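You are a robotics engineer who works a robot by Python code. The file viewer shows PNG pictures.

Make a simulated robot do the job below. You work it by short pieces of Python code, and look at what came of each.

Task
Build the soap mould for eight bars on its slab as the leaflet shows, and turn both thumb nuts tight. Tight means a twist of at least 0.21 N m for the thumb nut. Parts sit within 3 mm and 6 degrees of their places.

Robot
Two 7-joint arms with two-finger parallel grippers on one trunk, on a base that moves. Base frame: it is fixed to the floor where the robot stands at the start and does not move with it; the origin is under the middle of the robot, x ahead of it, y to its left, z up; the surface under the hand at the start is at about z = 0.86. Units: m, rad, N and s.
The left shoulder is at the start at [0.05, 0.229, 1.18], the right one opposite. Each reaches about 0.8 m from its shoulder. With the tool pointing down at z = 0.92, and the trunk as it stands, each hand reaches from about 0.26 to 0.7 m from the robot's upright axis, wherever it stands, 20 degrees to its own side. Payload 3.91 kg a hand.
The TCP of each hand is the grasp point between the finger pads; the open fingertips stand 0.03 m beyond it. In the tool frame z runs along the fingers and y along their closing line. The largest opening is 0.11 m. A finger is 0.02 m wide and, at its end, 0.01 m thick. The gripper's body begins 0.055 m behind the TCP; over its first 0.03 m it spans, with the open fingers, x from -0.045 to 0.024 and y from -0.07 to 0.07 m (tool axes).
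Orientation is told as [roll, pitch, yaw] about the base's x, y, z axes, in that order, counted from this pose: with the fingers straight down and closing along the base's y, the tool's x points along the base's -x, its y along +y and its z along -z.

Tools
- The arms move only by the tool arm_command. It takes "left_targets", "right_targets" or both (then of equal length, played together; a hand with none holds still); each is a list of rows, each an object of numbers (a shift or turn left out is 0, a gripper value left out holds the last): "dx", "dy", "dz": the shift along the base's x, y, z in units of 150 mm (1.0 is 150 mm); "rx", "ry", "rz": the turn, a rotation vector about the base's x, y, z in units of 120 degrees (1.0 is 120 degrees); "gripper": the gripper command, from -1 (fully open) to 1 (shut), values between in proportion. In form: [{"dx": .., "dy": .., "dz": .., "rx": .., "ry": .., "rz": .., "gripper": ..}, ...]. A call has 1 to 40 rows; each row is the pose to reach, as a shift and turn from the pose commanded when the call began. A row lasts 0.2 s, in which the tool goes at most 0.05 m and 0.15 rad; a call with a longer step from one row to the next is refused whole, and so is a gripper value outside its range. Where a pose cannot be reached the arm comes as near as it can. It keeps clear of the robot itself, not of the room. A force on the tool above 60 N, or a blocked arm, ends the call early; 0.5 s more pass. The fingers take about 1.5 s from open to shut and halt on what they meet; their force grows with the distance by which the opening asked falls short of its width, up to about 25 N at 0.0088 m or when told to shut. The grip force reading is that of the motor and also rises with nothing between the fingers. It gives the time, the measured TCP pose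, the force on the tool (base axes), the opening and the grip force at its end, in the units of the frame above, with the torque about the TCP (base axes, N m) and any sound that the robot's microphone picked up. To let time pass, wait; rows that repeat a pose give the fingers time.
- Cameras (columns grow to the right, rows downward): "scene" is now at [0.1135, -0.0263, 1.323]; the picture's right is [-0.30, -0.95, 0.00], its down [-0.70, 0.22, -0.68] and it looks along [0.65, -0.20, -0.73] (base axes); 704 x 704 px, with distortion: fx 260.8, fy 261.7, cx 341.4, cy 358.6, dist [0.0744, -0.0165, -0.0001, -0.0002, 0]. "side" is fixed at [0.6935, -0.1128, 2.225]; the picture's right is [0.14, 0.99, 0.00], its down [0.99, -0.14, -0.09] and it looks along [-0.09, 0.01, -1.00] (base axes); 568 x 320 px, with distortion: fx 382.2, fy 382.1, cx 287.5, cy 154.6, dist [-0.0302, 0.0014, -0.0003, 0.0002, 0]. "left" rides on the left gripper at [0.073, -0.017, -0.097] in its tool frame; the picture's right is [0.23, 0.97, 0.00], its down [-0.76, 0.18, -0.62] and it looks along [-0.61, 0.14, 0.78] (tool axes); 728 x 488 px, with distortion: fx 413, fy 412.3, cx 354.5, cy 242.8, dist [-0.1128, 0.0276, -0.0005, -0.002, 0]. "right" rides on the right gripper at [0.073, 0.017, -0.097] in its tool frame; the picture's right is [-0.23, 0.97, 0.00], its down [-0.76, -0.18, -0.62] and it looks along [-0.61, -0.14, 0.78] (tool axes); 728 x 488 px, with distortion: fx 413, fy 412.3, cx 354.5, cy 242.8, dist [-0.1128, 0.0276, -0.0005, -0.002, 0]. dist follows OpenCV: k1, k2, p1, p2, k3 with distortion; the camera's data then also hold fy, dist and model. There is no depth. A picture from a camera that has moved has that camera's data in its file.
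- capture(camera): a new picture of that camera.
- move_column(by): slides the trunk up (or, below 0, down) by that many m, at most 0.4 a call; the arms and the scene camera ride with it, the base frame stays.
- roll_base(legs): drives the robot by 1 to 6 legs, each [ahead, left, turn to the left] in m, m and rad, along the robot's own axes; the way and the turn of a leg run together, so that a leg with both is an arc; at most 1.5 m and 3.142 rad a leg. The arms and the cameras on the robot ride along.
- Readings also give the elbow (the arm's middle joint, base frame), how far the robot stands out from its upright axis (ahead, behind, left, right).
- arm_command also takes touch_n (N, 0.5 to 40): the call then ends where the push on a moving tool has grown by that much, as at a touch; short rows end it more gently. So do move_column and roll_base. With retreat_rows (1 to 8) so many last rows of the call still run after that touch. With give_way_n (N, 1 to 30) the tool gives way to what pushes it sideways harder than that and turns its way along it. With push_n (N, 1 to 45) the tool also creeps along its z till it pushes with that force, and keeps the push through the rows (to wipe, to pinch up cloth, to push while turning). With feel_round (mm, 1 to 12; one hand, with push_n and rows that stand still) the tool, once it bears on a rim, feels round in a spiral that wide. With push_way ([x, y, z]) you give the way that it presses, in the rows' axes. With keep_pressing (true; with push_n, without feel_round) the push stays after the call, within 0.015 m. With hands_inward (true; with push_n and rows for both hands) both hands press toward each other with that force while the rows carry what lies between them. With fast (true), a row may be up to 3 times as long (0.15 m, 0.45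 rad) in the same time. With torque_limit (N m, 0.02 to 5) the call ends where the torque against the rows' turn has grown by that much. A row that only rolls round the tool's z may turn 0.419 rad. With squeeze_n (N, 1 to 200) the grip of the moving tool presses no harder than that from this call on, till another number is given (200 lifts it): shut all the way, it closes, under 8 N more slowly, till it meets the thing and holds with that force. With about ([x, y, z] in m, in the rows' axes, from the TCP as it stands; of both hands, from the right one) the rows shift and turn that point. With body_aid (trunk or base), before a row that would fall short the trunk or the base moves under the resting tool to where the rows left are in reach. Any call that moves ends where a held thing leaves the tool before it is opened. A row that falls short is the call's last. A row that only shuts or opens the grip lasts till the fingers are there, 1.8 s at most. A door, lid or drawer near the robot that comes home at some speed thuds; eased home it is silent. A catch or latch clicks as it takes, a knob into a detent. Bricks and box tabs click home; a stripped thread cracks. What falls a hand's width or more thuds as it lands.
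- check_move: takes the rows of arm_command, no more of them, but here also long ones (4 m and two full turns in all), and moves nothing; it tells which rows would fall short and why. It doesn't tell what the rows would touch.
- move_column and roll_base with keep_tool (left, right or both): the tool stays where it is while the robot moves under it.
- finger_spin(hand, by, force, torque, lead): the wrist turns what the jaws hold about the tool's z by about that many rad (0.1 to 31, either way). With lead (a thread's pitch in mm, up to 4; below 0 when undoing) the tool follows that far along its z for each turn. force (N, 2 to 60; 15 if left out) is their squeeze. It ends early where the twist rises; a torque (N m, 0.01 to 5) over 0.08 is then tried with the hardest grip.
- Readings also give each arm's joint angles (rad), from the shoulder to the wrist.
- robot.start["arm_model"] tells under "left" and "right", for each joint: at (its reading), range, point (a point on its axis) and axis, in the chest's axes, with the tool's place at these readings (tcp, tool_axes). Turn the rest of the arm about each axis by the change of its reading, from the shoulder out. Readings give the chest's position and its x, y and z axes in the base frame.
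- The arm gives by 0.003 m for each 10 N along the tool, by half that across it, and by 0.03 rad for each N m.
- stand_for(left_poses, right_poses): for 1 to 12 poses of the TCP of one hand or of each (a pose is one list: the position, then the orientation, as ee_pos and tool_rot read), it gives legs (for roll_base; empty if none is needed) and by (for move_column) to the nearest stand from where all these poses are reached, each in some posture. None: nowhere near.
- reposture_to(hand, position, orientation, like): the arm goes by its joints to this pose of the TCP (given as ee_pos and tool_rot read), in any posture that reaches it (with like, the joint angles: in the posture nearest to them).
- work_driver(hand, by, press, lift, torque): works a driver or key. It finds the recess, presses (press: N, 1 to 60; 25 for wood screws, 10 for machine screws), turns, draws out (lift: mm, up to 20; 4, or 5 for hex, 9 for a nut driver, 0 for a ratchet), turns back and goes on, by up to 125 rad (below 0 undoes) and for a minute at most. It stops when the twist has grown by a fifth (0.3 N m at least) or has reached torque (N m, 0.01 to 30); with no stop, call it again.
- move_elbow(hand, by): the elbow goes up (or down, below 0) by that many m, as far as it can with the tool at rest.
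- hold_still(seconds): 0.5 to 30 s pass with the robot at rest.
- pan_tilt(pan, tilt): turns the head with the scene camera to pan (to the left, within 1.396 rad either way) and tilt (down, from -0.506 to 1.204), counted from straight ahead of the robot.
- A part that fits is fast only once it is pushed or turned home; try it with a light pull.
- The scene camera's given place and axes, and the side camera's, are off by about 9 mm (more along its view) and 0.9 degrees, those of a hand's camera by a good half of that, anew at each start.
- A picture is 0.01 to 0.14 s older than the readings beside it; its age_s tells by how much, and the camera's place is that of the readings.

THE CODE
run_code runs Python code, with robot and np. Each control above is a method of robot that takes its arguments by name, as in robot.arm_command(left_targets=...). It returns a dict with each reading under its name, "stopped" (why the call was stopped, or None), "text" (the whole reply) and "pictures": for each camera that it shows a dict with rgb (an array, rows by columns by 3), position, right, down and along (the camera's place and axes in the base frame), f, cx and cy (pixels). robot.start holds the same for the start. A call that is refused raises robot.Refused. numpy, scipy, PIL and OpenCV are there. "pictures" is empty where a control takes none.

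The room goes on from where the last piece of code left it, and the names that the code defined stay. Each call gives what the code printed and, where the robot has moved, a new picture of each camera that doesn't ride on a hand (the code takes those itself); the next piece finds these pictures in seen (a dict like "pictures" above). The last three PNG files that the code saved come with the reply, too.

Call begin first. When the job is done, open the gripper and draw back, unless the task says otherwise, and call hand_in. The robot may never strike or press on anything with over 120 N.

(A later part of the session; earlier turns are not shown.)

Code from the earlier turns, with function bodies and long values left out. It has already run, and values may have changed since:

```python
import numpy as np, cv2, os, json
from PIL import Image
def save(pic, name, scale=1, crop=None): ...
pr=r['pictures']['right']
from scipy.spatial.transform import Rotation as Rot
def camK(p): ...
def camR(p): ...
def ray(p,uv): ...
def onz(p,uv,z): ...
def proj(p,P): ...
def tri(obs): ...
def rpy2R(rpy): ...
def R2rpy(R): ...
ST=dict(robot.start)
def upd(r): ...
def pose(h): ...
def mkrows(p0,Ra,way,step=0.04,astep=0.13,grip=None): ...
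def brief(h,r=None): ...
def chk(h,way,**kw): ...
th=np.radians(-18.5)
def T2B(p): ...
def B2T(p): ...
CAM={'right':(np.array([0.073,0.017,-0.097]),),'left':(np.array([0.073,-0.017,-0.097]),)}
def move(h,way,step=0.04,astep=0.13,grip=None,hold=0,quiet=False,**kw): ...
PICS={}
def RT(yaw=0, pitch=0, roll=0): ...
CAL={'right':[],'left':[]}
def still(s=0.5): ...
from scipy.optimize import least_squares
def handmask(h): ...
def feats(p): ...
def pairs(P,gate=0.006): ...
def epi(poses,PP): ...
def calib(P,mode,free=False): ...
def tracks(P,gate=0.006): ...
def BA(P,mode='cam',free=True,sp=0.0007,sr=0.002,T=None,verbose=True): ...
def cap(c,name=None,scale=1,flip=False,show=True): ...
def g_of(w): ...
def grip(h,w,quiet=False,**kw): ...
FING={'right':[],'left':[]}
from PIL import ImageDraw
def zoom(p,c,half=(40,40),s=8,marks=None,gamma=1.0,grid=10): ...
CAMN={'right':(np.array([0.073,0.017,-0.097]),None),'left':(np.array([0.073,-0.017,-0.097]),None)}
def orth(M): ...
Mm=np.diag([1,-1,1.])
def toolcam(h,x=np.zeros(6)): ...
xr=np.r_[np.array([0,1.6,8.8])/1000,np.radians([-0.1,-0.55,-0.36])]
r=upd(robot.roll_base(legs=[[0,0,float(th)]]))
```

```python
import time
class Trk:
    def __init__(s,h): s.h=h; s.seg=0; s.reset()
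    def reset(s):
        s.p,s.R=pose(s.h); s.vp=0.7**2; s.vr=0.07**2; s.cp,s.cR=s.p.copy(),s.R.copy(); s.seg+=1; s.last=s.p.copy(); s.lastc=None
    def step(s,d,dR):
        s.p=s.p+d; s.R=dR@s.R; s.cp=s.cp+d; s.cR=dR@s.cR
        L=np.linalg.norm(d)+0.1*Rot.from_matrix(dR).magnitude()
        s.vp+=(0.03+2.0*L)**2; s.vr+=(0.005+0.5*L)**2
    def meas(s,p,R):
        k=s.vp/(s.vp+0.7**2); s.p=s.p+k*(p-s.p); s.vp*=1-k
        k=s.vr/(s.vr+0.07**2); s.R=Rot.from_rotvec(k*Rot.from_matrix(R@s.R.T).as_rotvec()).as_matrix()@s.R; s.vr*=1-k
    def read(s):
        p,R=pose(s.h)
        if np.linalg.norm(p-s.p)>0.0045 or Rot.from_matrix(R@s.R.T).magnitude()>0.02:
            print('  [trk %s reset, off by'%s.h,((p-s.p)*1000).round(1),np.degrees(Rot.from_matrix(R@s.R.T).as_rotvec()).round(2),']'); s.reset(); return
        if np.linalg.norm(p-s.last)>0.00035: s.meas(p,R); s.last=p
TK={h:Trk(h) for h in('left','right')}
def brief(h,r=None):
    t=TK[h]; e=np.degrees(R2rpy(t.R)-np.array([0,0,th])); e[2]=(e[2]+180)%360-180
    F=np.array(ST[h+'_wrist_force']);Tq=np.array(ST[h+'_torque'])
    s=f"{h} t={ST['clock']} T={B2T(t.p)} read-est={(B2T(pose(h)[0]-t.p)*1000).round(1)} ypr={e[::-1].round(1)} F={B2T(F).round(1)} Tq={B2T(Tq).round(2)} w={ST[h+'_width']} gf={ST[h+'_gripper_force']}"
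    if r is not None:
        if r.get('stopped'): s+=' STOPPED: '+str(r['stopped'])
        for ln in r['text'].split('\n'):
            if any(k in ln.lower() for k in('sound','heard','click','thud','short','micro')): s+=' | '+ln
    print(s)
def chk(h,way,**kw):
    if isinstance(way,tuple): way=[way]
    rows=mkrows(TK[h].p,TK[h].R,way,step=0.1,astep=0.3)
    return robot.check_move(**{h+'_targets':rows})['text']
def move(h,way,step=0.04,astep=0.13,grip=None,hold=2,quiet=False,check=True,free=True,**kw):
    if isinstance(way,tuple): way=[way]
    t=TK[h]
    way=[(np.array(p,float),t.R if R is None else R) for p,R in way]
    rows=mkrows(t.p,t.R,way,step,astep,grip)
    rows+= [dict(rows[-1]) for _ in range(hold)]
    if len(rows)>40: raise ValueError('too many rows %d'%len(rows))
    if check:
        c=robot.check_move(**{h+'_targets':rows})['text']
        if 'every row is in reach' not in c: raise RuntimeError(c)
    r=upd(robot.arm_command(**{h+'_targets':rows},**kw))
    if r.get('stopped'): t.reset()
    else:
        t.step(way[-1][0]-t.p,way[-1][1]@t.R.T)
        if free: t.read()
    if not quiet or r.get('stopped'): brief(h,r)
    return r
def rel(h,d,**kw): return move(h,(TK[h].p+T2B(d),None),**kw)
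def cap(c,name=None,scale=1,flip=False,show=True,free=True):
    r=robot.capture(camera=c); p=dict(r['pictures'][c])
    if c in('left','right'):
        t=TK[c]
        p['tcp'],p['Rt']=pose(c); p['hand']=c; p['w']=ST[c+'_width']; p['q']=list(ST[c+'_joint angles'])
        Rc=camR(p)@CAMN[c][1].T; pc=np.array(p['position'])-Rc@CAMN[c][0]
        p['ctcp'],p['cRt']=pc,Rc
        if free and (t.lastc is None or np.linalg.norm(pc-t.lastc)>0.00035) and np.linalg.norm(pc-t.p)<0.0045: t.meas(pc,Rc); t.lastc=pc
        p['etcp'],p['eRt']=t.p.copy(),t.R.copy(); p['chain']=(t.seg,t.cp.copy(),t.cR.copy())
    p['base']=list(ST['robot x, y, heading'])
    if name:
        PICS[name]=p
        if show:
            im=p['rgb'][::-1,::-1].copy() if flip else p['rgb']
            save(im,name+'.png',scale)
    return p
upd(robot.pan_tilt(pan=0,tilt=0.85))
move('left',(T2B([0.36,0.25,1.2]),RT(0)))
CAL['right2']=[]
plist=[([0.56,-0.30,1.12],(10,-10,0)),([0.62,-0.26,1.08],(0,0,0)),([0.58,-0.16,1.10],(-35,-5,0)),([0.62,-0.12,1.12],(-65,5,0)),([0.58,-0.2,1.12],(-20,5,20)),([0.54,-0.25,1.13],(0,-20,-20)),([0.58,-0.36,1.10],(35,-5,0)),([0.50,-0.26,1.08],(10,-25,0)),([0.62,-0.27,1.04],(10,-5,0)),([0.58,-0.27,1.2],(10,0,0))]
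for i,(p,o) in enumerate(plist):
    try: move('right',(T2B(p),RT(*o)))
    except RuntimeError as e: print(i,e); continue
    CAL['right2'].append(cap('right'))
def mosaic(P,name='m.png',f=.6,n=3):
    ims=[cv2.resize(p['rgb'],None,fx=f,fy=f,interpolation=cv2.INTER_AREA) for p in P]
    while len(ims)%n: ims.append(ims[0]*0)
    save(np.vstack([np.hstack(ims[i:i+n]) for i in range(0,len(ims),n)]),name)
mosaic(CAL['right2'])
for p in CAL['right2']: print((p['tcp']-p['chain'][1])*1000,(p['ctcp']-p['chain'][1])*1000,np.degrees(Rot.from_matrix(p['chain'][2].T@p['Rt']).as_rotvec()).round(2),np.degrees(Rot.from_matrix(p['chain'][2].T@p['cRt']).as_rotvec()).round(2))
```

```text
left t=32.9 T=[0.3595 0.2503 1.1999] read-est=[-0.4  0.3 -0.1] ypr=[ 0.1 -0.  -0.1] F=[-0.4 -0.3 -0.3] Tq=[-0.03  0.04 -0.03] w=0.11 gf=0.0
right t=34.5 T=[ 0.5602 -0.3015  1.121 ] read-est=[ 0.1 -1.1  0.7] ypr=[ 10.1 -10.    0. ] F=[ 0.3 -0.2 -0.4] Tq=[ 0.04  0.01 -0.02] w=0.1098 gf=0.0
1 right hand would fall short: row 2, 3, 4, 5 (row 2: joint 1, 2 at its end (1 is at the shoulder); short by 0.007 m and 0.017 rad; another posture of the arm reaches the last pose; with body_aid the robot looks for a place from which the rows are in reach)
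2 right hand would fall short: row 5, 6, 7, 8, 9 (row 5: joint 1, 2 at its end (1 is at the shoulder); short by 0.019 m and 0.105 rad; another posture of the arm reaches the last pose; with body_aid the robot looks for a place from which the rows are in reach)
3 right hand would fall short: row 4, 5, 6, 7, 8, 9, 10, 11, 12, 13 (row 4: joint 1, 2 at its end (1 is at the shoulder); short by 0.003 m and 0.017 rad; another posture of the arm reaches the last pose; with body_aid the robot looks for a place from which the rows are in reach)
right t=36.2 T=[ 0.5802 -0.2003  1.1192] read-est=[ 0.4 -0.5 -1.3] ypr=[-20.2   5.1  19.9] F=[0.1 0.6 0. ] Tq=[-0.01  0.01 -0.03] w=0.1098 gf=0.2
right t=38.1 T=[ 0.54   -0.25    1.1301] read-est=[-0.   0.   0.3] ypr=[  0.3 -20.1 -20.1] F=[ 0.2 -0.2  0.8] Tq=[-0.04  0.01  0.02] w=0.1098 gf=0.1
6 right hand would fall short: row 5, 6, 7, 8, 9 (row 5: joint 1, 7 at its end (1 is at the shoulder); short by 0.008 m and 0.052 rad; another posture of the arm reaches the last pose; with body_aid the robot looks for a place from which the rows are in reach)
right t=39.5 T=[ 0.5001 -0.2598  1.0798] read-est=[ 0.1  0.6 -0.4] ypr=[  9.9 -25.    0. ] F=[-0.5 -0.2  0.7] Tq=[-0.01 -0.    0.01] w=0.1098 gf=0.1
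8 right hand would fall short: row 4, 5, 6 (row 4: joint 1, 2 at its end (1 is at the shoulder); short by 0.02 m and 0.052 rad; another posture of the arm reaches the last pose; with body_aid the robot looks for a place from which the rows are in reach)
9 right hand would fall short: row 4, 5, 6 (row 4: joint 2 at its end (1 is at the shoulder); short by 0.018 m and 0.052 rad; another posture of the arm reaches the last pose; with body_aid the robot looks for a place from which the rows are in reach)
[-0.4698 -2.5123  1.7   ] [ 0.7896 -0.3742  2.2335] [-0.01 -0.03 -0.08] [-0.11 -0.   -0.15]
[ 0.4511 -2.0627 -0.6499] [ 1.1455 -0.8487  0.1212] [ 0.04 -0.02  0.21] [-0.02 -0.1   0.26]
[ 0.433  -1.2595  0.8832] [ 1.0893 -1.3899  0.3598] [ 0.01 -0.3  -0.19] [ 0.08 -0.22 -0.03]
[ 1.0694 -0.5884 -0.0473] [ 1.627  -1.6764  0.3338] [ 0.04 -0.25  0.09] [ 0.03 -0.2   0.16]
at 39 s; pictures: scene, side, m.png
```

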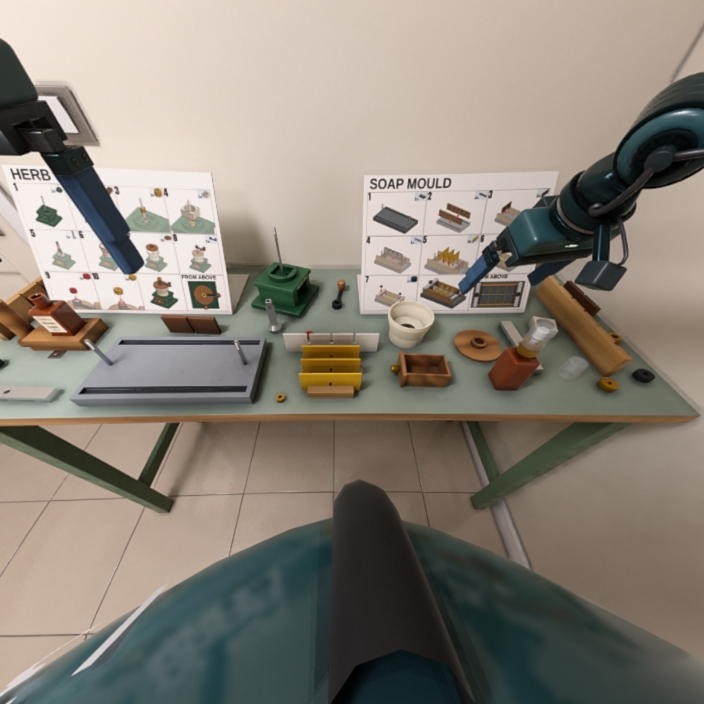

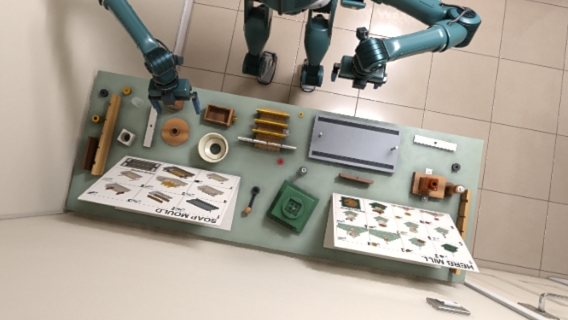

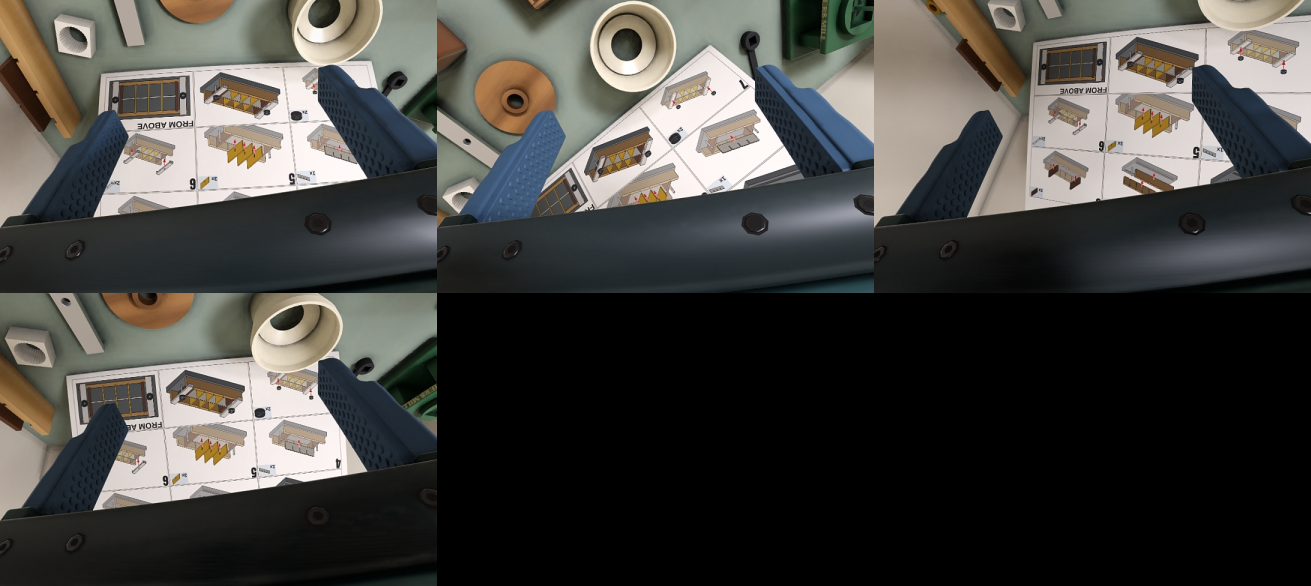

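```python
AM=robot.start['arm_model']
def fk(h,q,allp=False):
    m=AM[h];Rr=np.eye(3);t=np.zeros(3);pts=[];axs=[]
    for i in range(7):
        a=np.array(m['axis'][i],float);a/=np.linalg.norm(a);p=np.array(m['point'][i])
        pts.append(Rr@p+t);axs.append(Rr@a)
        Ri=Rot.from_rotvec(a*(q[i]-m['at'][i])).as_matrix()
        t=t+Rr@(p-Ri@p);Rr=Rr@Ri
    P=Rr@np.array(m['tcp'])+t;R=Rr@orth(np.array(m['tool_axes']).T)
    return (P,R,np.array(pts),np.array(axs)) if allp else (P,R)
def chest(): return np.array(ST['chest position']),orth(np.array(ST['chest axes']).T)
c0,Rc0=chest()
for h in('left','right'):
    P,R=fk(h,ST[h+'_joint angles']);print(c0+Rc0@P-pose(h)[0],np.degrees(Rot.from_matrix(Rc0@R@pose(h)[1].T).as_rotvec()),ST[h+'_joint angles'])
def ik(h,p,R,q0,ch=None,wmid=0.02):
    c0,Rc0=ch or chest();pl=Rc0.T@(p-c0);Rl=Rc0.T@R
    rg=np.array(AM[h]['range']);mid=rg.mean(1);hw=(rg[:,1]-rg[:,0])/2
    def f(q):
        P,Rq=fk(h,q)
        return np.r_[(P-pl)*10,Rot.from_matrix(Rq@Rl.T).as_rotvec()*2,wmid*((q-mid)/hw)**3,0.003*(q-q0)]
    s=least_squares(f,np.clip(q0,rg[:,0]+1e-3,rg[:,1]-1e-3),bounds=(rg[:,0],rg[:,1]))
    P,Rq,pts,_=fk(h,s.x,True)
    return s.x,np.linalg.norm(P-pl),B2T(c0+Rc0@pts[3])
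move('right',(T2B([0.42,-0.25,1.16]),RT(0)))
def drive(X,Y,yaw=0):
    x,y,hd=ST['robot x, y, heading'];c=np.array(ST['chest position']);x=(x+3*c[0])/4;y=(y+3*c[1])/4
    d=T2B([X,Y,0])[:2]-np.array([x,y]);ca,sa=np.cos(hd),np.sin(hd)
    turn=th+np.radians(yaw)-hd
    if abs(turn)<0.015: turn=0
    r=upd(robot.roll_base(legs=[[float(ca*d[0]+sa*d[1]),float(-sa*d[0]+ca*d[1]),float(turn)]]))
    for h in TK: TK[h].reset()
    print('base',B2T(ST['chest position']),round(np.degrees(ST['robot x, y, heading'][2]-th),2),r['stopped'],'t',ST['clock'])
    return r
drive(0,0.32)
for h in('left','right'):
    for yaw in(0,90,-90,180):
        for q0 in([1.2,0.6,-1.2,1.6,-1.2,1.5,-1.5],[1.2,0.6,-1.2,1.6,-1.2,1.5,1.5],[1.2,0.6,-1.2,1.6,1.9,-1.5,1.0],[1.2,0.6,-1.2,1.6,1.9,-1.5,-1.5]):
            q,e,el=ik(h,T2B([0.48,0.32,0.97]),RT(yaw),np.array(q0)); print(h,yaw,q.round(2),round(e,4),el)
```

```text
[-0.0002  0.     -0.0002] [ 0.0577  0.0239 -0.1055] [2.154, 1.014, -1.557, 1.957, -1.072, 1.911, -2.107]
[ 0.0007 -0.0001  0.001 ] [-0.0076  0.0422  0.0279] [-0.876, 2.171, 0.937, 1.927, -1.52, 1.075, -2.412]
right t=40.9 T=[ 0.4198 -0.2503  1.1597] read-est=[-0.4 -0.5 -0.5] ypr=[0.1 0.1 0.1] F=[-0.9 -0.3  0.4] Tq=[ 0.03 -0.01 -0.01] w=0.1098 gf=0.1
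base [-0.0003  0.3179  1.1796] 0.17 None t 44.1
left 0 [ 1.66  0.2  -1.75  1.43 -1.46  1.42 -1.93] 0.0 [0.3562 0.5905 1.2027]
left 0 [ 2.08  0.13 -2.57  1.52 -0.04  0.61  3.  ] 0.012 [0.327  0.5763 1.3161]
left 0 [ 1.61  0.21 -1.69  1.43  1.63 -1.47  1.21] 0.0 [0.3566 0.5925 1.1903]
left 0 [ 1.62  0.21 -1.69  1.43  1.63 -1.46  1.21] 0.0 [0.3566 0.5924 1.1907]
left 90 [ 1.66  0.2  -1.76  1.43 -1.45  1.41 -0.36] 0.0 [0.3561 0.5902 1.2045]
left 90 [ 1.66  0.2  -1.76  1.43 -1.46  1.42 -0.36] 0.0 [0.3562 0.5904 1.2036]
left 90 [ 1.64  0.21 -1.73  1.43  1.66 -1.44  2.78] 0.0 [0.3564 0.5916 1.1972]
left 90 [ 1.86  0.19 -1.99  1.72  1.57 -1.16 -3.  ] 0.029 [0.3472 0.5885 1.2581]
left -90 [ 1.86  0.19 -1.99  1.72 -1.57  1.16 -3.  ] 0.029 [0.3472 0.5884 1.258 ]
left -90 [ 1.71  0.19 -1.83  1.43 -1.39  1.36  2.77] 0.0 [0.3551 0.587  1.2185]
left -90 [ 1.61  0.21 -1.69  1.43  1.63 -1.47 -0.36] 0.0 [0.3566 0.5925 1.1901]
left -90 [ 1.61  0.21 -1.69  1.43  1.63 -1.47 -0.36] 0.0 [0.3566 0.5925 1.1904]
left 180 [ 1.67  0.2  -1.77  1.43 -1.45  1.41  1.21] 0.0 [0.3561 0.5901 1.2052]
left 180 [ 1.66  0.2  -1.76  1.43 -1.46  1.42  1.21] 0.0 [0.3561 0.5903 1.2042]
left 180 [ 2.06  0.1  -2.57  1.4   2.86 -0.79  3.  ] 0.0435 [0.3304 0.5666 1.3108]
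left 180 [ 1.61  0.21 -1.69  1.43  1.63 -1.47 -1.93] 0.0 [0.3566 0.5926 1.1895]
right 0 [ 1.66  0.19 -1.75  1.42 -1.46  1.42 -1.93] 0.0 [0.3571 0.0489 1.2026]
right 0 [ 2.09  0.12 -2.57  1.53 -0.02  0.59  3.  ] 0.0108 [0.327  0.0619 1.3173]
right 0 [ 1.61  0.2  -1.69  1.42  1.63 -1.47  1.22] 0.0 [0.3575 0.047  1.1903]
right 0 [ 1.61  0.2  -1.69  1.42  1.63 -1.46  1.22] 0.0 [0.3575 0.0471 1.1907]
right 90 [ 1.85  0.19 -1.99  1.71 -1.57  1.16 -3.  ] 0.0289 [0.3484 0.05   1.2562]
right 90 [ 1.71  0.18 -1.83  1.42 -1.39  1.36  2.77] 0.0 [0.3559 0.0524 1.2186]
right 90 [ 1.61  0.2  -1.69  1.42  1.63 -1.47 -0.35] 0.0 [0.3575 0.047  1.19  ]
right 90 [ 1.61  0.2  -1.69  1.42  1.63 -1.47 -0.35] 0.0 [0.3575 0.047  1.1904]
right -90 [ 1.66  0.19 -1.76  1.42 -1.45  1.41 -0.36] 0.0 [0.357  0.0492 1.2044]
right -90 [ 1.66  0.19 -1.76  1.42 -1.46  1.42 -0.36] 0.0 [0.357  0.049  1.2035]
right -90 [ 1.64  0.2  -1.73  1.42  1.66 -1.44  2.78] 0.0 [0.3573 0.048  1.1972]
right -90 [ 1.85  0.19 -1.99  1.71  1.57 -1.16 -3.  ] 0.0288 [0.3484 0.0499 1.2563]
right 180 [ 1.67  0.19 -1.76  1.42 -1.45  1.41  1.21] 0.0 [0.3569 0.0493 1.2051]
right 180 [ 1.66  0.19 -1.76  1.42 -1.45  1.42  1.21] 0.0 [0.357  0.0492 1.2042]
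right 180 [ 2.06  0.09 -2.57  1.39  2.86 -0.79  3.  ] 0.0444 [0.331  0.0725 1.3108]
right 180 [ 1.61  0.2  -1.69  1.42  1.63 -1.47 -1.93] 0.0 [0.3575 0.0469 1.1895]
at 44 s; pictures: scene, side
```

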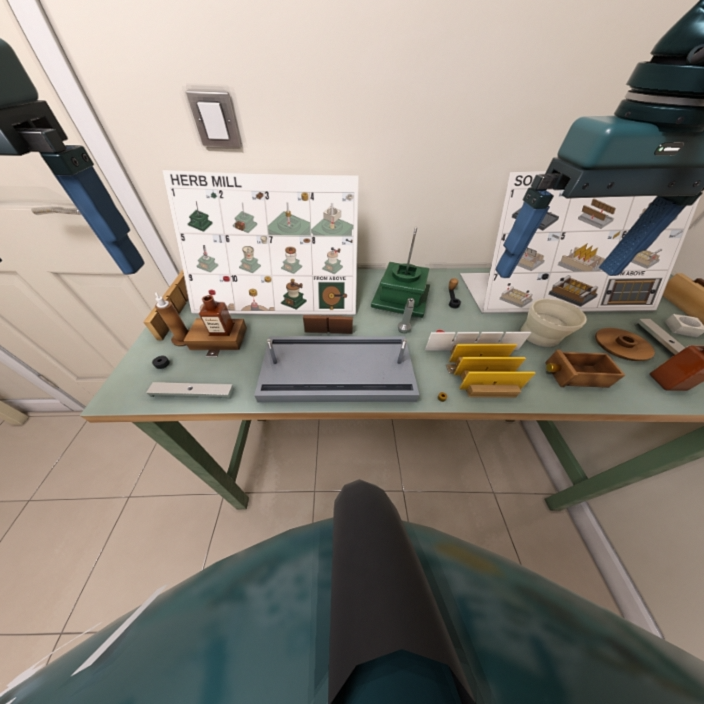

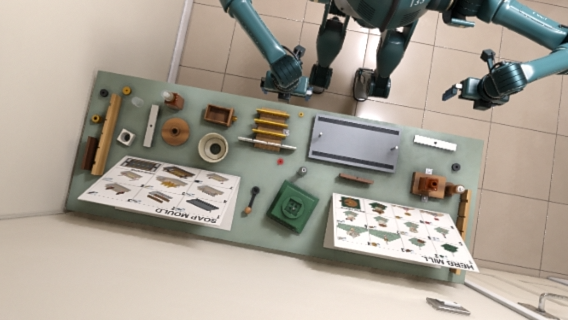

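```python
def repost(h,p,R,like):
    r=upd(robot.reposture_to(hand=h,position=[float(v) for v in p],orientation=[float(v) for v in R2rpy(R)],like=[float(v) for v in like]))
    TK[h].reset(); brief(h,r); print(ST[h+'_joint angles'],B2T(ST[h+'_elbow'])); return r
q,e,el=ik('right',T2B([0.42,0.07,1.16]),RT(0),np.array([1.9,0.5,-1.5,1.7,-1.3,1.6,-2]));print(q,e,el)
q0=np.array(ST['right_joint angles']);c0,Rc0=chest()
for s in np.linspace(0,1,9):
    P,R,pts,_=fk('right',q0+(q-q0)*s,True);print(B2T(c0+Rc0@P),B2T(c0+Rc0@pts[3]))
r=repost('right',T2B([0.42,0.07,1.16]),RT(0),q)
print(r['text'])
```

```text
[ 2.163   0.9247 -1.779   1.8126 -1.1633  1.7478 -2.2535] 8.46654425340686e-06 [ 0.2203 -0.1465  1.2893]
[0.419  0.0668 1.1588] [ 0.1964 -0.1346  1.3379]
[ 0.4    -0.0316  1.1828] [ 0.1217 -0.1702  1.335 ]
[ 0.3707 -0.0959  1.176 ] [ 0.0671 -0.1976  1.2983]
[ 0.3561 -0.1167  1.1468] [ 0.0462 -0.2148  1.2442]
[ 0.3644 -0.0962  1.1171] [ 0.0623 -0.221   1.194 ]
[ 0.3859 -0.0477  1.1043] [ 0.1065 -0.2162  1.1672]
[0.4054 0.0093 1.1112] [ 0.161  -0.2011  1.1756]
[0.4159 0.0539 1.1309] [ 0.2049 -0.1772  1.2197]
[0.42 0.07 1.16] [ 0.2203 -0.1465  1.2893]
right t=49.8 T=[0.4209 0.0718 1.1594] read-est=[0. 0. 0.] ypr=[ 0.1  0.2 -0.1] F=[ 0.3 -0.1  0.1] Tq=[ 0.04 -0.01  0.  ] w=0.1098 gf=0.0
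[2.101, 0.923, -1.698, 1.805, -1.187, 1.787, -2.239] [ 0.2277 -0.1488  1.279 ]
clock: 49.8
left_ee_pos: [0.5209, 0.4257, 1.1993]
left_tool_rot: [-0.002, 0.0, -0.319]
left_wrist_force: [0.2, 0.7, -0.9]
left_torque: [-0.02, 0.01, 0.01]
left_width: 0.11
left_gripper_force: 0.1
left_joint angles: [2.154, 1.012, -1.552, 1.953, -1.07, 1.916, -2.107]
left_elbow: [0.4422, 0.6935, 1.2771]
right_ee_pos: [0.4219, -0.0655, 1.1594]
right_tool_rot: [-0.001, 0.003, -0.322]
right_wrist_force: [0.2, -0.2, 0.1]
right_torque: [0.04, -0.02, 0.0]
right_width: 0.1098
right_gripper_force: 0.0
right_joint angles: [2.101, 0.923, -1.698, 1.805, -1.187, 1.787, -2.239]
right_elbow: [0.1687, -0.2134, 1.279]
trunk travel left (down, up): [-0.4, 0.103]
robot x, y, heading: [0.0985, 0.298, -0.32]
stands out: [0.47, 0.295, 0.543, 0.529]
chest position: [0.0993, 0.3004, 1.1787]
chest axes: [[0.9486, -0.3163, 0.0], [0.3163, 0.9486, -0.0001], [0.0, 0.0001, 1.0]]
head pan, tilt: [-0.002, 0.85]
at 50 s; pictures: scene, side
```

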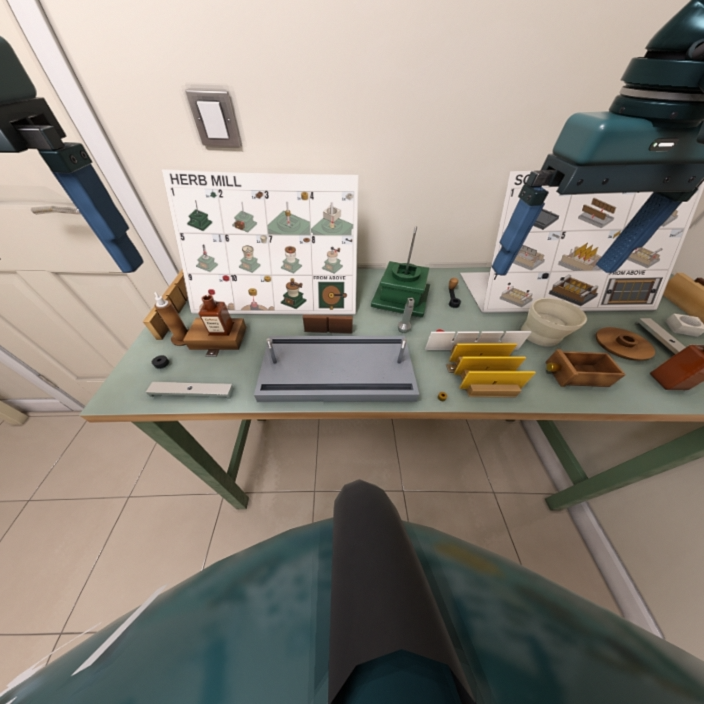

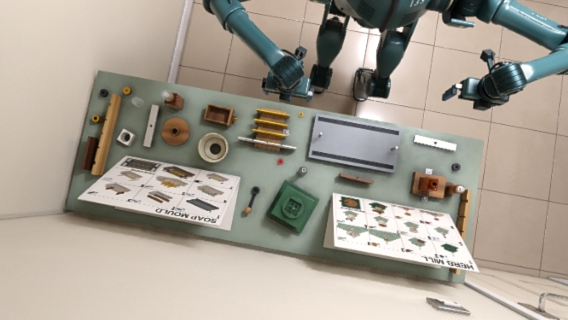

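```python
CAL['left']=[]
plist=[([0.55,0.50,1.13],(0,-10,0)),([0.62,0.48,1.08],(0,0,0)),([0.60,0.38,1.10],(40,-5,0)),([0.62,0.34,1.12],(70,5,0)),([0.58,0.42,1.12],(15,5,-20)),([0.54,0.48,1.13],(0,-20,20)),([0.60,0.58,1.10],(-35,-5,0)),([0.52,0.48,1.08],(-10,-25,0)),([0.62,0.45,1.04],(-10,-5,0)),([0.58,0.48,1.2],(-10,0,0))]
for i,(p,o) in enumerate(plist):
    try: move('left',(T2B(p),RT(*o)))
    except RuntimeError as e: print(i,e); continue
    CAL['left'].append(cap('left'))
mosaic(CAL['left'])
for p in CAL['left']: print((p['tcp']-p['chain'][1])*1000,(p['ctcp']-p['chain'][1])*1000,np.degrees(Rot.from_matrix(p['chain'][2].T@p['Rt']).as_rotvec()).round(2),np.degrees(Rot.from_matrix(p['chain'][2].T@p['cRt']).as_rotvec()).round(2))
move('left',(T2B([0.42,0.60,1.16]),RT(0)))
```

```text
left t=51.5 T=[0.5487 0.4992 1.1292] read-est=[-0.8 -0.6 -0.6] ypr=[ 0.1 -9.8  0. ] F=[-0.3 -0.3  0. ] Tq=[ 0.03 -0.03  0.  ] w=0.11 gf=0.0
left t=52.8 T=[0.6198 0.4795 1.0801] read-est=[-0.4 -0.9  0.1] ypr=[-0.  0.  0.] F=[0.1 0.7 0.1] Tq=[-0.    0.03 -0.01] w=0.11 gf=0.0
left t=54.5 T=[0.6008 0.3805 1.1006] read-est=[1.5 0.9 1. ] ypr=[39.8 -5.3 -0. ] F=[ 0.5  0.4 -0.3] Tq=[ 0.01 -0.02 -0.01] w=0.11 gf=0.0
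3 left hand would fall short: row 4, 5, 6, 7 (row 4: joint 4 at its end (1 is at the shoulder); short by 0.004 m and 0.035 rad; the last pose is in reach with the trunk moved by 0.1 m; with body_aid the robot looks for a place from which the rows are in reach)
left t=56.0 T=[0.5801 0.4198 1.1204] read-est=[ 0.3 -0.5  0.9] ypr=[ 15.    5.1 -20. ] F=[-0.5 -0.1  0.1] Tq=[-0.02  0.    0.  ] w=0.11 gf=0.0
left t=57.8 T=[0.5404 0.4795 1.1302] read-est=[ 0.8 -1.   0.5] ypr=[ -0.1 -19.8  20.1] F=[-0.3  0.4  0.3] Tq=[-0.02 -0.01  0.01] w=0.11 gf=0.1
6 left hand would fall short: row 6, 7, 8, 9 (row 6: joint 7 at its end (1 is at the shoulder); short by 0.009 m and 0.052 rad; another posture of the arm reaches the last pose; with body_aid the robot looks for a place from which the rows are in reach)
left t=59.3 T=[0.52   0.4803 1.0797] read-est=[ 0.   0.8 -0.9] ypr=[ -9.9 -25.1   0. ] F=[ 0.8  0.9 -0.7] Tq=[ 0.   -0.01  0.05] w=0.11 gf=0.0
left t=60.7 T=[0.6208 0.4501 1.0401] read-est=[1.8 0.2 0.4] ypr=[-9.9 -4.9 -0.1] F=[ 0.3 -0.1  0.7] Tq=[-0.01  0.02 -0.01] w=0.11 gf=0.0
left t=62.3 T=[0.58   0.4803 1.2004] read-est=[-0.1  0.5  0.9] ypr=[-9.9 -0.2 -0.1] F=[-1.1 -0.9  0.3] Tq=[ 0.02 -0.02 -0.01] w=0.11 gf=0.0
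[-2.4303 -0.6443 -1.4   ] [-3.6246 -0.4578 -0.8586] [-0.08  0.2  -0.11] [-0.12  0.15 -0.12]
[-3.2369 -1.5796 -0.6468] [-2.9988 -2.2139 -0.3275] [-0.09  0.16 -0.04] [-0.15  0.16  0.05]
[-0.0618 -0.6316  0.9322] [-1.6587 -0.5323 -0.0977] [-0.09 -0.28  0.22] [-0.03 -0.23  0.22]
[-1.5374 -1.6152  1.195 ] [-2.9198 -0.4484  0.6742] [-0.07 -0.11  0.08] [-0.06 -0.23 -0.12]
[-1.3532 -2.6828  1.0444] [-2.8318 -1.0496  0.3637] [-0.14  0.12  0.27] [-0.1   0.05  0.1 ]
[-1.6535 -0.3735 -0.6845] [-3.1157 -0.7729 -0.4945] [-0.16 -0.24  0.03] [-0.15 -0.32  0.08]
[ 0.384  -1.6653  0.5643] [-1.77   -0.462  -0.8232] [ 0.02  0.01 -0.11] [ 0.01  0.01 -0.13]
[-1.3297 -0.3141  1.276 ] [-1.1579  0.2652  1.0315] [ 0.09 -0.32 -0.15] [ 0.08 -0.26 -0.24]
left t=64.3 T=[0.4194 0.5994 1.1598] read-est=[-0.8 -0.8 -0.3] ypr=[-0.   0.2  0.3] F=[0.1 0.1 1.3] Tq=[0.02 0.01 0.01] w=0.11 gf=0.0
at 64 s; pictures: scene, side, m.png
```

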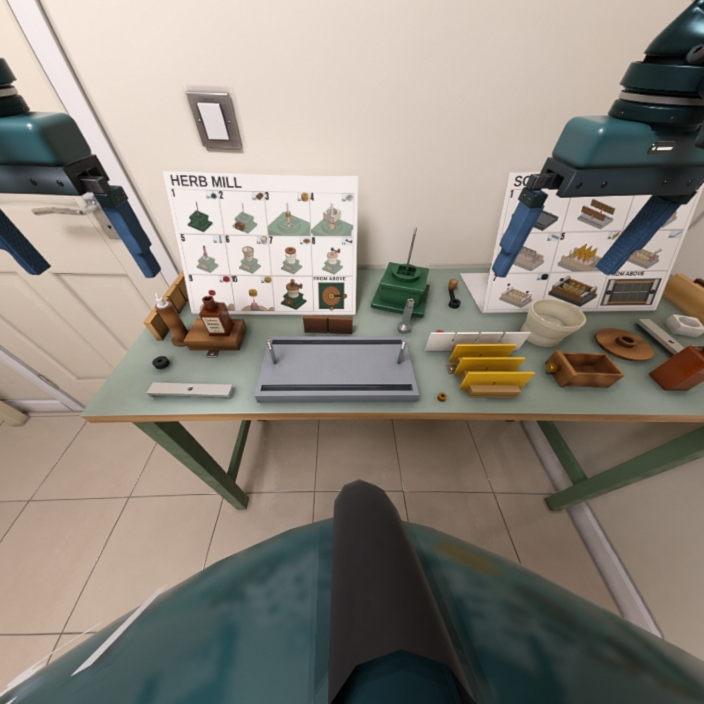

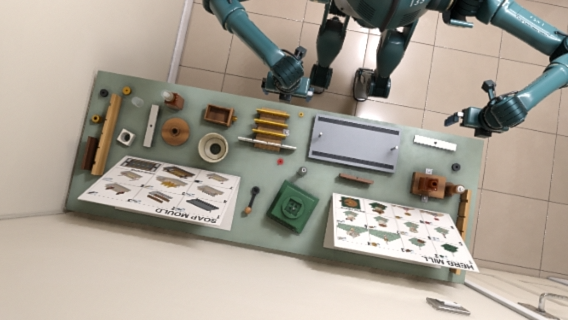

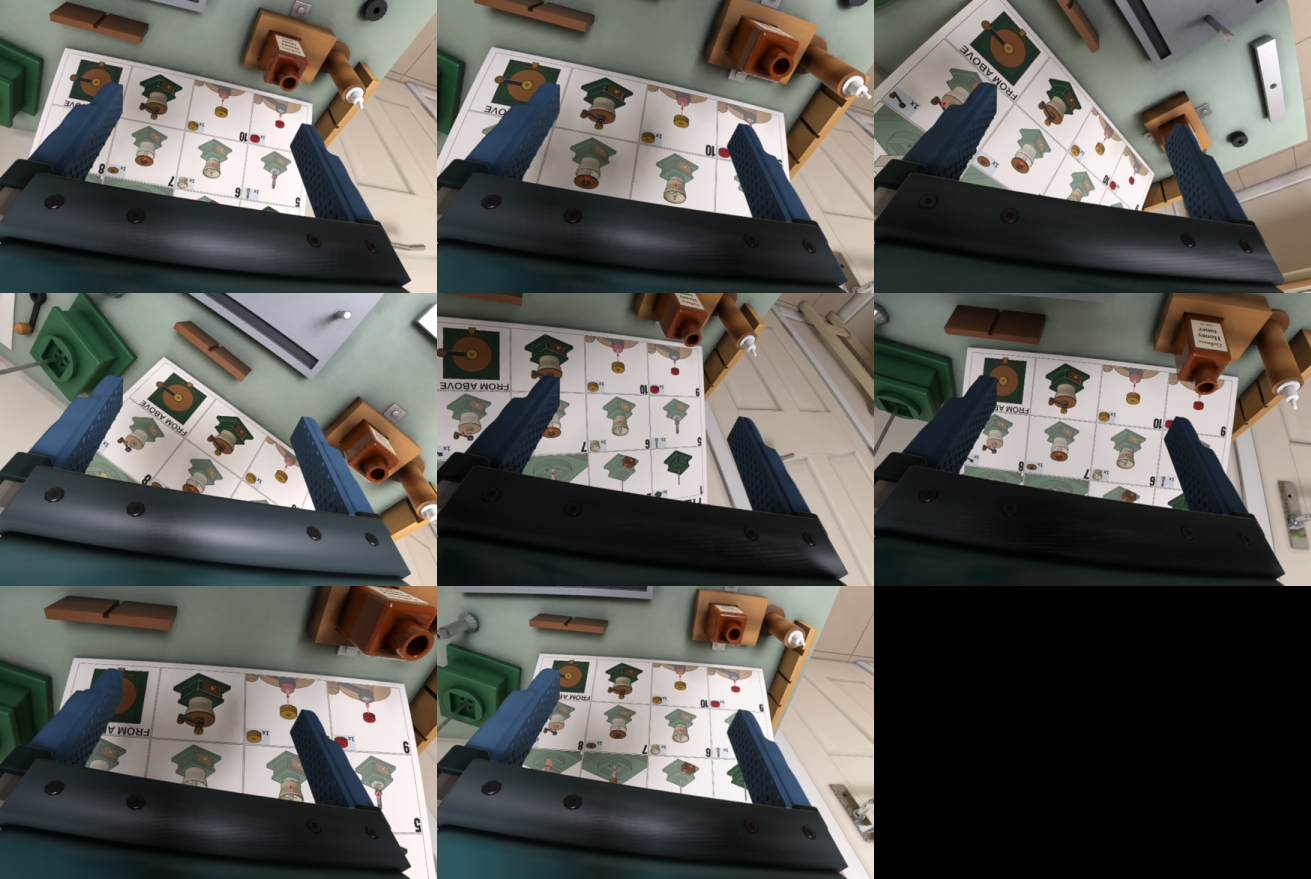

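```python
move('left',(T2B([0.34,0.72,1.16]),RT(0)))
CAL['right3']=[]
move('right',(T2B([0.5,0.25,1.14]),RT(10)))
plist=[([0.54,0.40,1.13],(15,-10,0)),([0.60,0.36,1.08],(30,0,0)),([0.58,0.30,1.10],(55,-5,0)),([0.56,0.38,1.12],(25,5,-20)),([0.54,0.42,1.10],(0,-20,20)),([0.56,0.42,1.08],(-25,-10,0)),([0.60,0.38,1.04],(10,-5,0))]
for i,(p,o) in enumerate(plist):
    try: move('right',(T2B(p),RT(*o)))
    except RuntimeError as e: print(i,e); continue
    CAL['right3'].append(cap('right'))
mosaic(CAL['right3'])
for p in CAL['right3']: print((p['tcp']-p['chain'][1])*1000,(p['ctcp']-p['chain'][1])*1000,np.degrees(Rot.from_matrix(p['chain'][2].T@p['Rt']).as_rotvec()).round(2),np.degrees(Rot.from_matrix(p['chain'][2].T@p['cRt']).as_rotvec()).round(2))
```

```text
left t=65.6 T=[0.3401 0.7198 1.1592] read-est=[ 0.2 -0.4 -1.4] ypr=[-0.2  0.  -0.1] F=[ 0.  -0.1  0. ] Tq=[ 0.01 -0.01 -0.02] w=0.11 gf=0.1
right t=67.2 T=[0.4991 0.2489 1.142 ] read-est=[-0.6 -0.8  1.4] ypr=[ 9.9 -0.   0.1] F=[-0.4 -0.1  0.8] Tq=[ 0.   -0.04  0.03] w=0.1098 gf=0.0
right t=68.6 T=[0.54   0.3994 1.1286] read-est=[-0.  -0.7 -1.6] ypr=[ 15. -10.   0.] F=[-0.3 -0.8 -0.4] Tq=[ 0.02 -0.03  0.  ] w=0.1098 gf=0.0
1 right hand would fall short: row 3, 4, 5 (row 3: joint 7 at its end (1 is at the shoulder); short by 0.013 m and 0.052 rad; no clear posture reaches the last pose from here; it does with the base 0.1 m ahead and 0.0 to the left; it does with the tool turned by [0.436, -0.297, 0.0] rad about the base axes; with body_aid the robot looks for a place from which the rows are in reach)
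2 right hand would fall short: row 5, 6, 7, 8 (row 5: joint 7 at its end (1 is at the shoulder); short by 0.013 m and 0.087 rad; another posture of the arm reaches the last pose; with body_aid the robot looks for a place from which the rows are in reach)
3 right hand would fall short: row 4, 5, 6 (row 4: joint 2 at its end (1 is at the shoulder); short by 0.008 m and 0.122 rad; no clear posture reaches the last pose from here; it does with the base 0.1 m ahead and 0.0 to the left; it does with the tool turned by [0.419, -0.297, 0.087] rad about the base axes; with body_aid the robot looks for a place from which the rows are in reach)
right t=70.0 T=[0.54   0.42   1.1002] read-est=[ 0.  -0.   0.5] ypr=[ -0.1 -20.1  19.8] F=[ 0.6  0.1 -0.4] Tq=[0.03 0.04 0.01] w=0.1098 gf=0.0
right t=71.6 T=[0.5601 0.4199 1.0798] read-est=[ 0.4 -0.2 -0.5] ypr=[-24.9  -9.9   0.1] F=[-0.4 -0.3  0.6] Tq=[-0.    0.01  0.  ] w=0.1098 gf=0.1
right t=73.2 T=[0.6003 0.3797 1.0404] read-est=[ 0.9 -0.8  1.1] ypr=[10.2 -5.1 -0.1] F=[-0.1 -0.   0.4] Tq=[-0.   -0.02  0.02] w=0.1098 gf=0.0
[-1.5851 -1.9658 -1.0017] [-1.8966 -2.7167 -0.4949] [-0.13 -0.07  0.11] [-0.19 -0.16  0.15]
[-1.4972 -1.8302  0.9417] [-2.4599 -0.6052  0.7997] [ 0.23 -0.41  0.14] [ 0.25 -0.19  0.19]
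[-1.2578 -1.9388 -0.1833] [-1.279  -0.7913 -0.3107] [-0.16 -0.08  0.03] [-0.32 -0.25  0.16]
[-0.7211 -2.9487  1.7221] [-0.5698 -2.6474  1.5271] [-0.04 -0.29 -0.25] [-0.12 -0.3  -0.09]
at 73 s; pictures: scene, side, m.png
```

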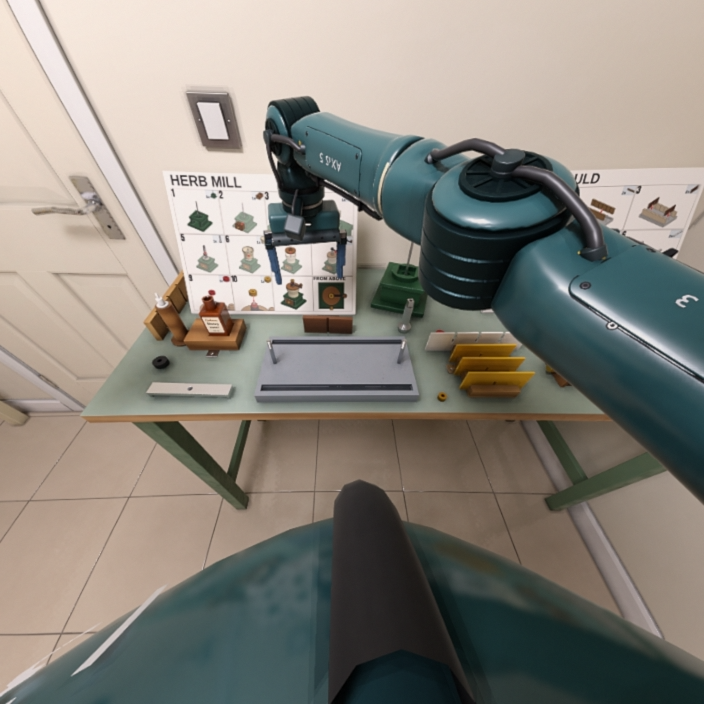

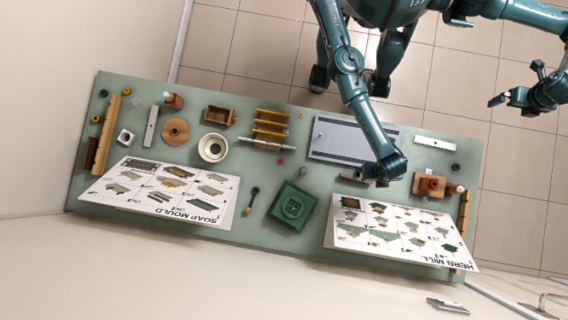

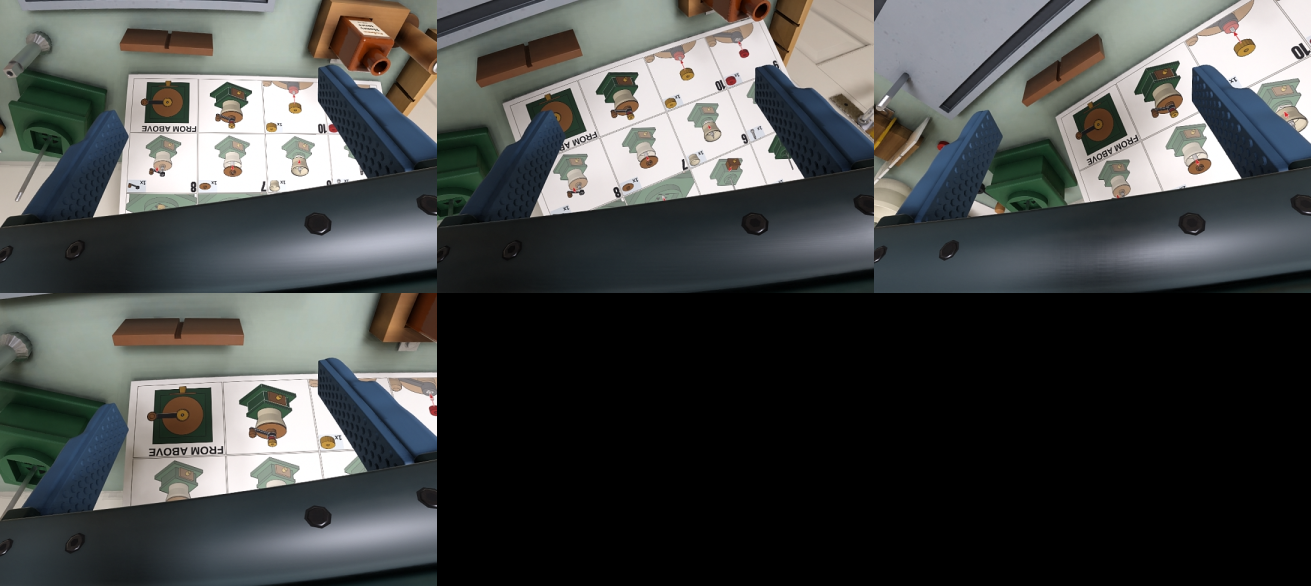

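```python
def handpose(p):
    h=p['hand']
    if 'ctcp' not in p:
        Rc=camR(p)@CAMN[h][1].T; p['ctcp']=np.array(p['position'])-Rc@CAMN[h][0]; p['cRt']=Rc
    P=(p['tcp']+p['ctcp'])/2; R=orth(p['Rt']+p['cRt'])
    if 'etcp' in p and np.linalg.norm(p['etcp']-P)<0.003: P=0.6*P+0.4*p['etcp']
    return P,R
XC={'right':xr.copy(),'left':np.array([-0.001,-0.004,0,0,0,0])}
def fix(p,x=None):
    h=p['hand'];P,R=handpose(p);c=toolcam(h,XC[h] if x is None else x)
    q=dict(p);q['position']=P+R@c['position']
    for k in('right','down','along'): q[k]=R@c[k]
    q['P'],q['R']=P,R
    return q
FOBS=[('right',0.1102,-1,1,(190.3,182.5)),('right',0.1102,-1,-1,(214.6,227.5)),('right',0.1102,1,1,(530.2,112.5)),('right',0.1102,1,-1,(529.7,169)),
('right',0.0702,-1,1,(244.4,170.3)),('right',0.0702,-1,-1,(265.7,218)),('right',0.0702,1,1,(465.2,124.6)),
('left',0.1102,-1,1,(204.6,141.3)),('left',0.1102,-1,-1,(203.4,188.5)),('left',0.1102,1,1,(502.8,204.9)),('left',0.1102,1,-1,(482.8,243.3)),
('left',0.0699,-1,1,(261.6,152.8)),('left',0.0699,1,1,(454.3,193.8)),('left',0.0699,1,-1,(437.2,234))]
SOBS=[('right',-1,0,(124.5,415.5)),('right',1,0,(529.5,372.5)),('left',-1,0,(226,359.5)),('left',1,0,(523.5,399.5))]
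def jointBA(groups):
    P=[];T=[]
    for g in groups:
        for p in g: feats(p)
        Tg=tracks([fix(p) for p in g],0.005)
        T+=[(X,[(i+len(P),uv) for i,uv in o]) for X,o in Tg];P+=g
    n=len(P);HP=[handpose(p) for p in P]
    ci=np.array([i for X,g in T for i,uv in g]);ti=np.array([k for k,(X,g) in enumerate(T) for _ in g])
    b=np.array([ray(P[i],uv)[0]@camR(P[i]) for X,g in T for i,uv in g]);wt=np.ones(len(ci))
    sl={'right':slice(0,6),'left':slice(6,12)};N0=16
    def resid(x):
        C={h:toolcam(h,x[sl[h]]) for h in sl};CR={h:camR(C[h]) for h in sl}
        y=x[N0:].reshape(-1,6);dR=Rot.from_rotvec(y[:,3:]).as_matrix()
        O=np.array([HP[k][0]+y[k,:3]+dR[k]@HP[k][1]@C[P[k]['hand']]['position'] for k in range(n)])
        RR=np.array([dR[k]@HP[k][1]@CR[P[k]['hand']] for k in range(n)])
        v=np.einsum('nij,nj->ni',RR[ci],b);o=O[ci]
        M=(np.eye(3)[None]-v[:,:,None]*v[:,None,:])*wt[:,None,None]
        A=np.zeros((len(T),3,3));B=np.zeros((len(T),3))
        np.add.at(A,ti,M);np.add.at(B,ti,np.einsum('nij,nj->ni',M,o))
        X=np.linalg.solve(A+1e-12*np.eye(3),B[...,None])[...,0]
        c=np.einsum('nji,nj->ni',RR[ci],X[ti]-o)
        fr=np.array([proj(C[h],[sx*(0.01+x[12])+x[15],sy*(w/2+x[13]),0.03+x[14]])-uv for h,w,sy,sx,uv in FOBS])
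        return (c[:,:2]/c[:,2:]-b[:,:2]/b[:,2:])*413,X,fr
    def f(x):
        r,X,fr=resid(x)
        return np.r_[(r*np.sqrt(wt)[:,None]).ravel()/0.4,fr.ravel()/0.6,x[:12]/np.array(([.005]*3+[.01]*3)*2),x[12:16]/np.array([.001,.002,.001,.0002]),(x[N0:].reshape(-1,6)/np.array([.0005]*3+[.001]*3)).ravel()]
    x=np.zeros(N0+6*n);x[:6]=XC['right'];x[6:12]=XC['left']
    for it in range(4):
        s=least_squares(f,x,x_scale=0.001,max_nfev=4);x=s.x
        e=np.linalg.norm(resid(x)[0],axis=1); wt=1/(1+(e/max(0.6,np.median(e)*2))**2)**2
    sd=np.sqrt(np.diag(np.linalg.inv(s.jac.T@s.jac)));u=np.array([1000]*3+[57.3]*3)
    print(len(T),np.bincount(ci),np.median(e))
    for h in sl: print(h,x[sl[h]]*u,sd[sl[h]]*u)
    print('finger',x[12:16]*1000,resid(x)[2].round(1).tolist());print('pose corr rms',np.sqrt(((x[N0:].reshape(-1,6)*u)**2).mean(0)))
    return x
t0=time.time()
xj=jointBA([CAL['right']+CAL['right2'],CAL['left']+CAL['right3']]);print(time.time()-t0)
XC={'right':xj[:6],'left':xj[6:12]}
```

```text
630 [127 115  63  50  44 113  30 103 128  87 110 120 188 153 160 122 207 187 140 179 119 131  77  88] 0.1895440385715454
right [ 0.4405  1.8341 10.9741 -0.0849 -0.5633 -0.391 ] [0.1749 0.3497 0.4552 0.0541 0.0553 0.0484]
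left [ 0.5953 -1.848  -7.5775  0.4012 -0.2657 -0.4581] [0.2052 0.3811 0.5036 0.0607 0.0601 0.0522]
finger [-0.2357  0.8017 -0.1012 -0.0459] [[0.0, 0.2], [-0.1, 0.3], [0.4, 0.0], [-0.1, -0.6], [0.1, 0.3], [-0.3, -0.2], [-0.0, 0.3], [-0.1, -0.4], [0.1, -0.2], [0.3, -0.2], [-0.4, 0.3], [0.4, -0.2], [0.1, -0.1], [-0.7, 0.3]]
pose corr rms [0.2589 0.2634 0.2878 0.0192 0.0229 0.0313]
29.436774730682373
at 73 s; pictures: none, as the robot has not moved
```

```python
def shot(h,name,show=True,scale=2,**kw):
    p=fix(cap(h,**kw));PICS[name]=p
    if show: save(p['rgb'],name+'.png',scale)
    return p
move('right',[(T2B([0.56,0.35,1.08]),RT(10,0)),(T2B([0.47,0.32,1.08]),RT(10,5))]);shot('right','sl1',False)
move('right',(T2B([0.46,0.21,1.0]),RT(10,5)));shot('right','sl2')
move('right',(T2B([0.46,0.42,1.0]),RT(10,5)));shot('right','sl3')
move('right',(T2B([0.48,0.40,1.0]),RT(-80,5)),astep=0.14);shot('right','sl4',False)
move('right',(T2B([0.48,0.24,1.0]),RT(-80,5)));shot('right','sl5',False)
mosaic([PICS['sl%d'%i] for i in(1,4,5)],f=1,n=2)
```

```text
right t=74.7 T=[0.4702 0.3206 1.0797] read-est=[ 0.5  1.3 -0.6] ypr=[10.1  5.1 -0.2] F=[-0.2  1.2 -0.4] Tq=[ 0.02 -0.02 -0.01] w=0.1098 gf=0.1
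right t=76.1 T=[0.4592 0.21   0.9997] read-est=[-1.8  0.1 -0.8] ypr=[9.9 5.  0. ] F=[-0.3 -0.1  0. ] Tq=[-0.04  0.03 -0.01] w=0.1098 gf=0.0
right t=77.8 T=[0.4597 0.4192 1.0004] read-est=[-0.4 -1.2  0.6] ypr=[9.8 5.1 0. ] F=[ 0.2 -0.  -0.8] Tq=[-0.01  0.02  0.01] w=0.1098 gf=0.1
right t=80.6 T=[0.4805 0.3999 0.9998] read-est=[ 0.8 -0.1 -0.4] ypr=[-79.9   5.2  -0.1] F=[ 0.1 -0.7  0.1] Tq=[ 0.01 -0.02  0.02] w=0.1098 gf=0.1
right t=82.2 T=[0.4794 0.2404 1.0007] read-est=[-1.1  0.8  1.2] ypr=[-79.7   4.8   0. ] F=[ 0.7  0.  -0.1] Tq=[-0.02  0.02  0.  ] w=0.1098 gf=0.1
at 82 s; pictures: scene, side, sl2.png, sl3.png, m.png
```

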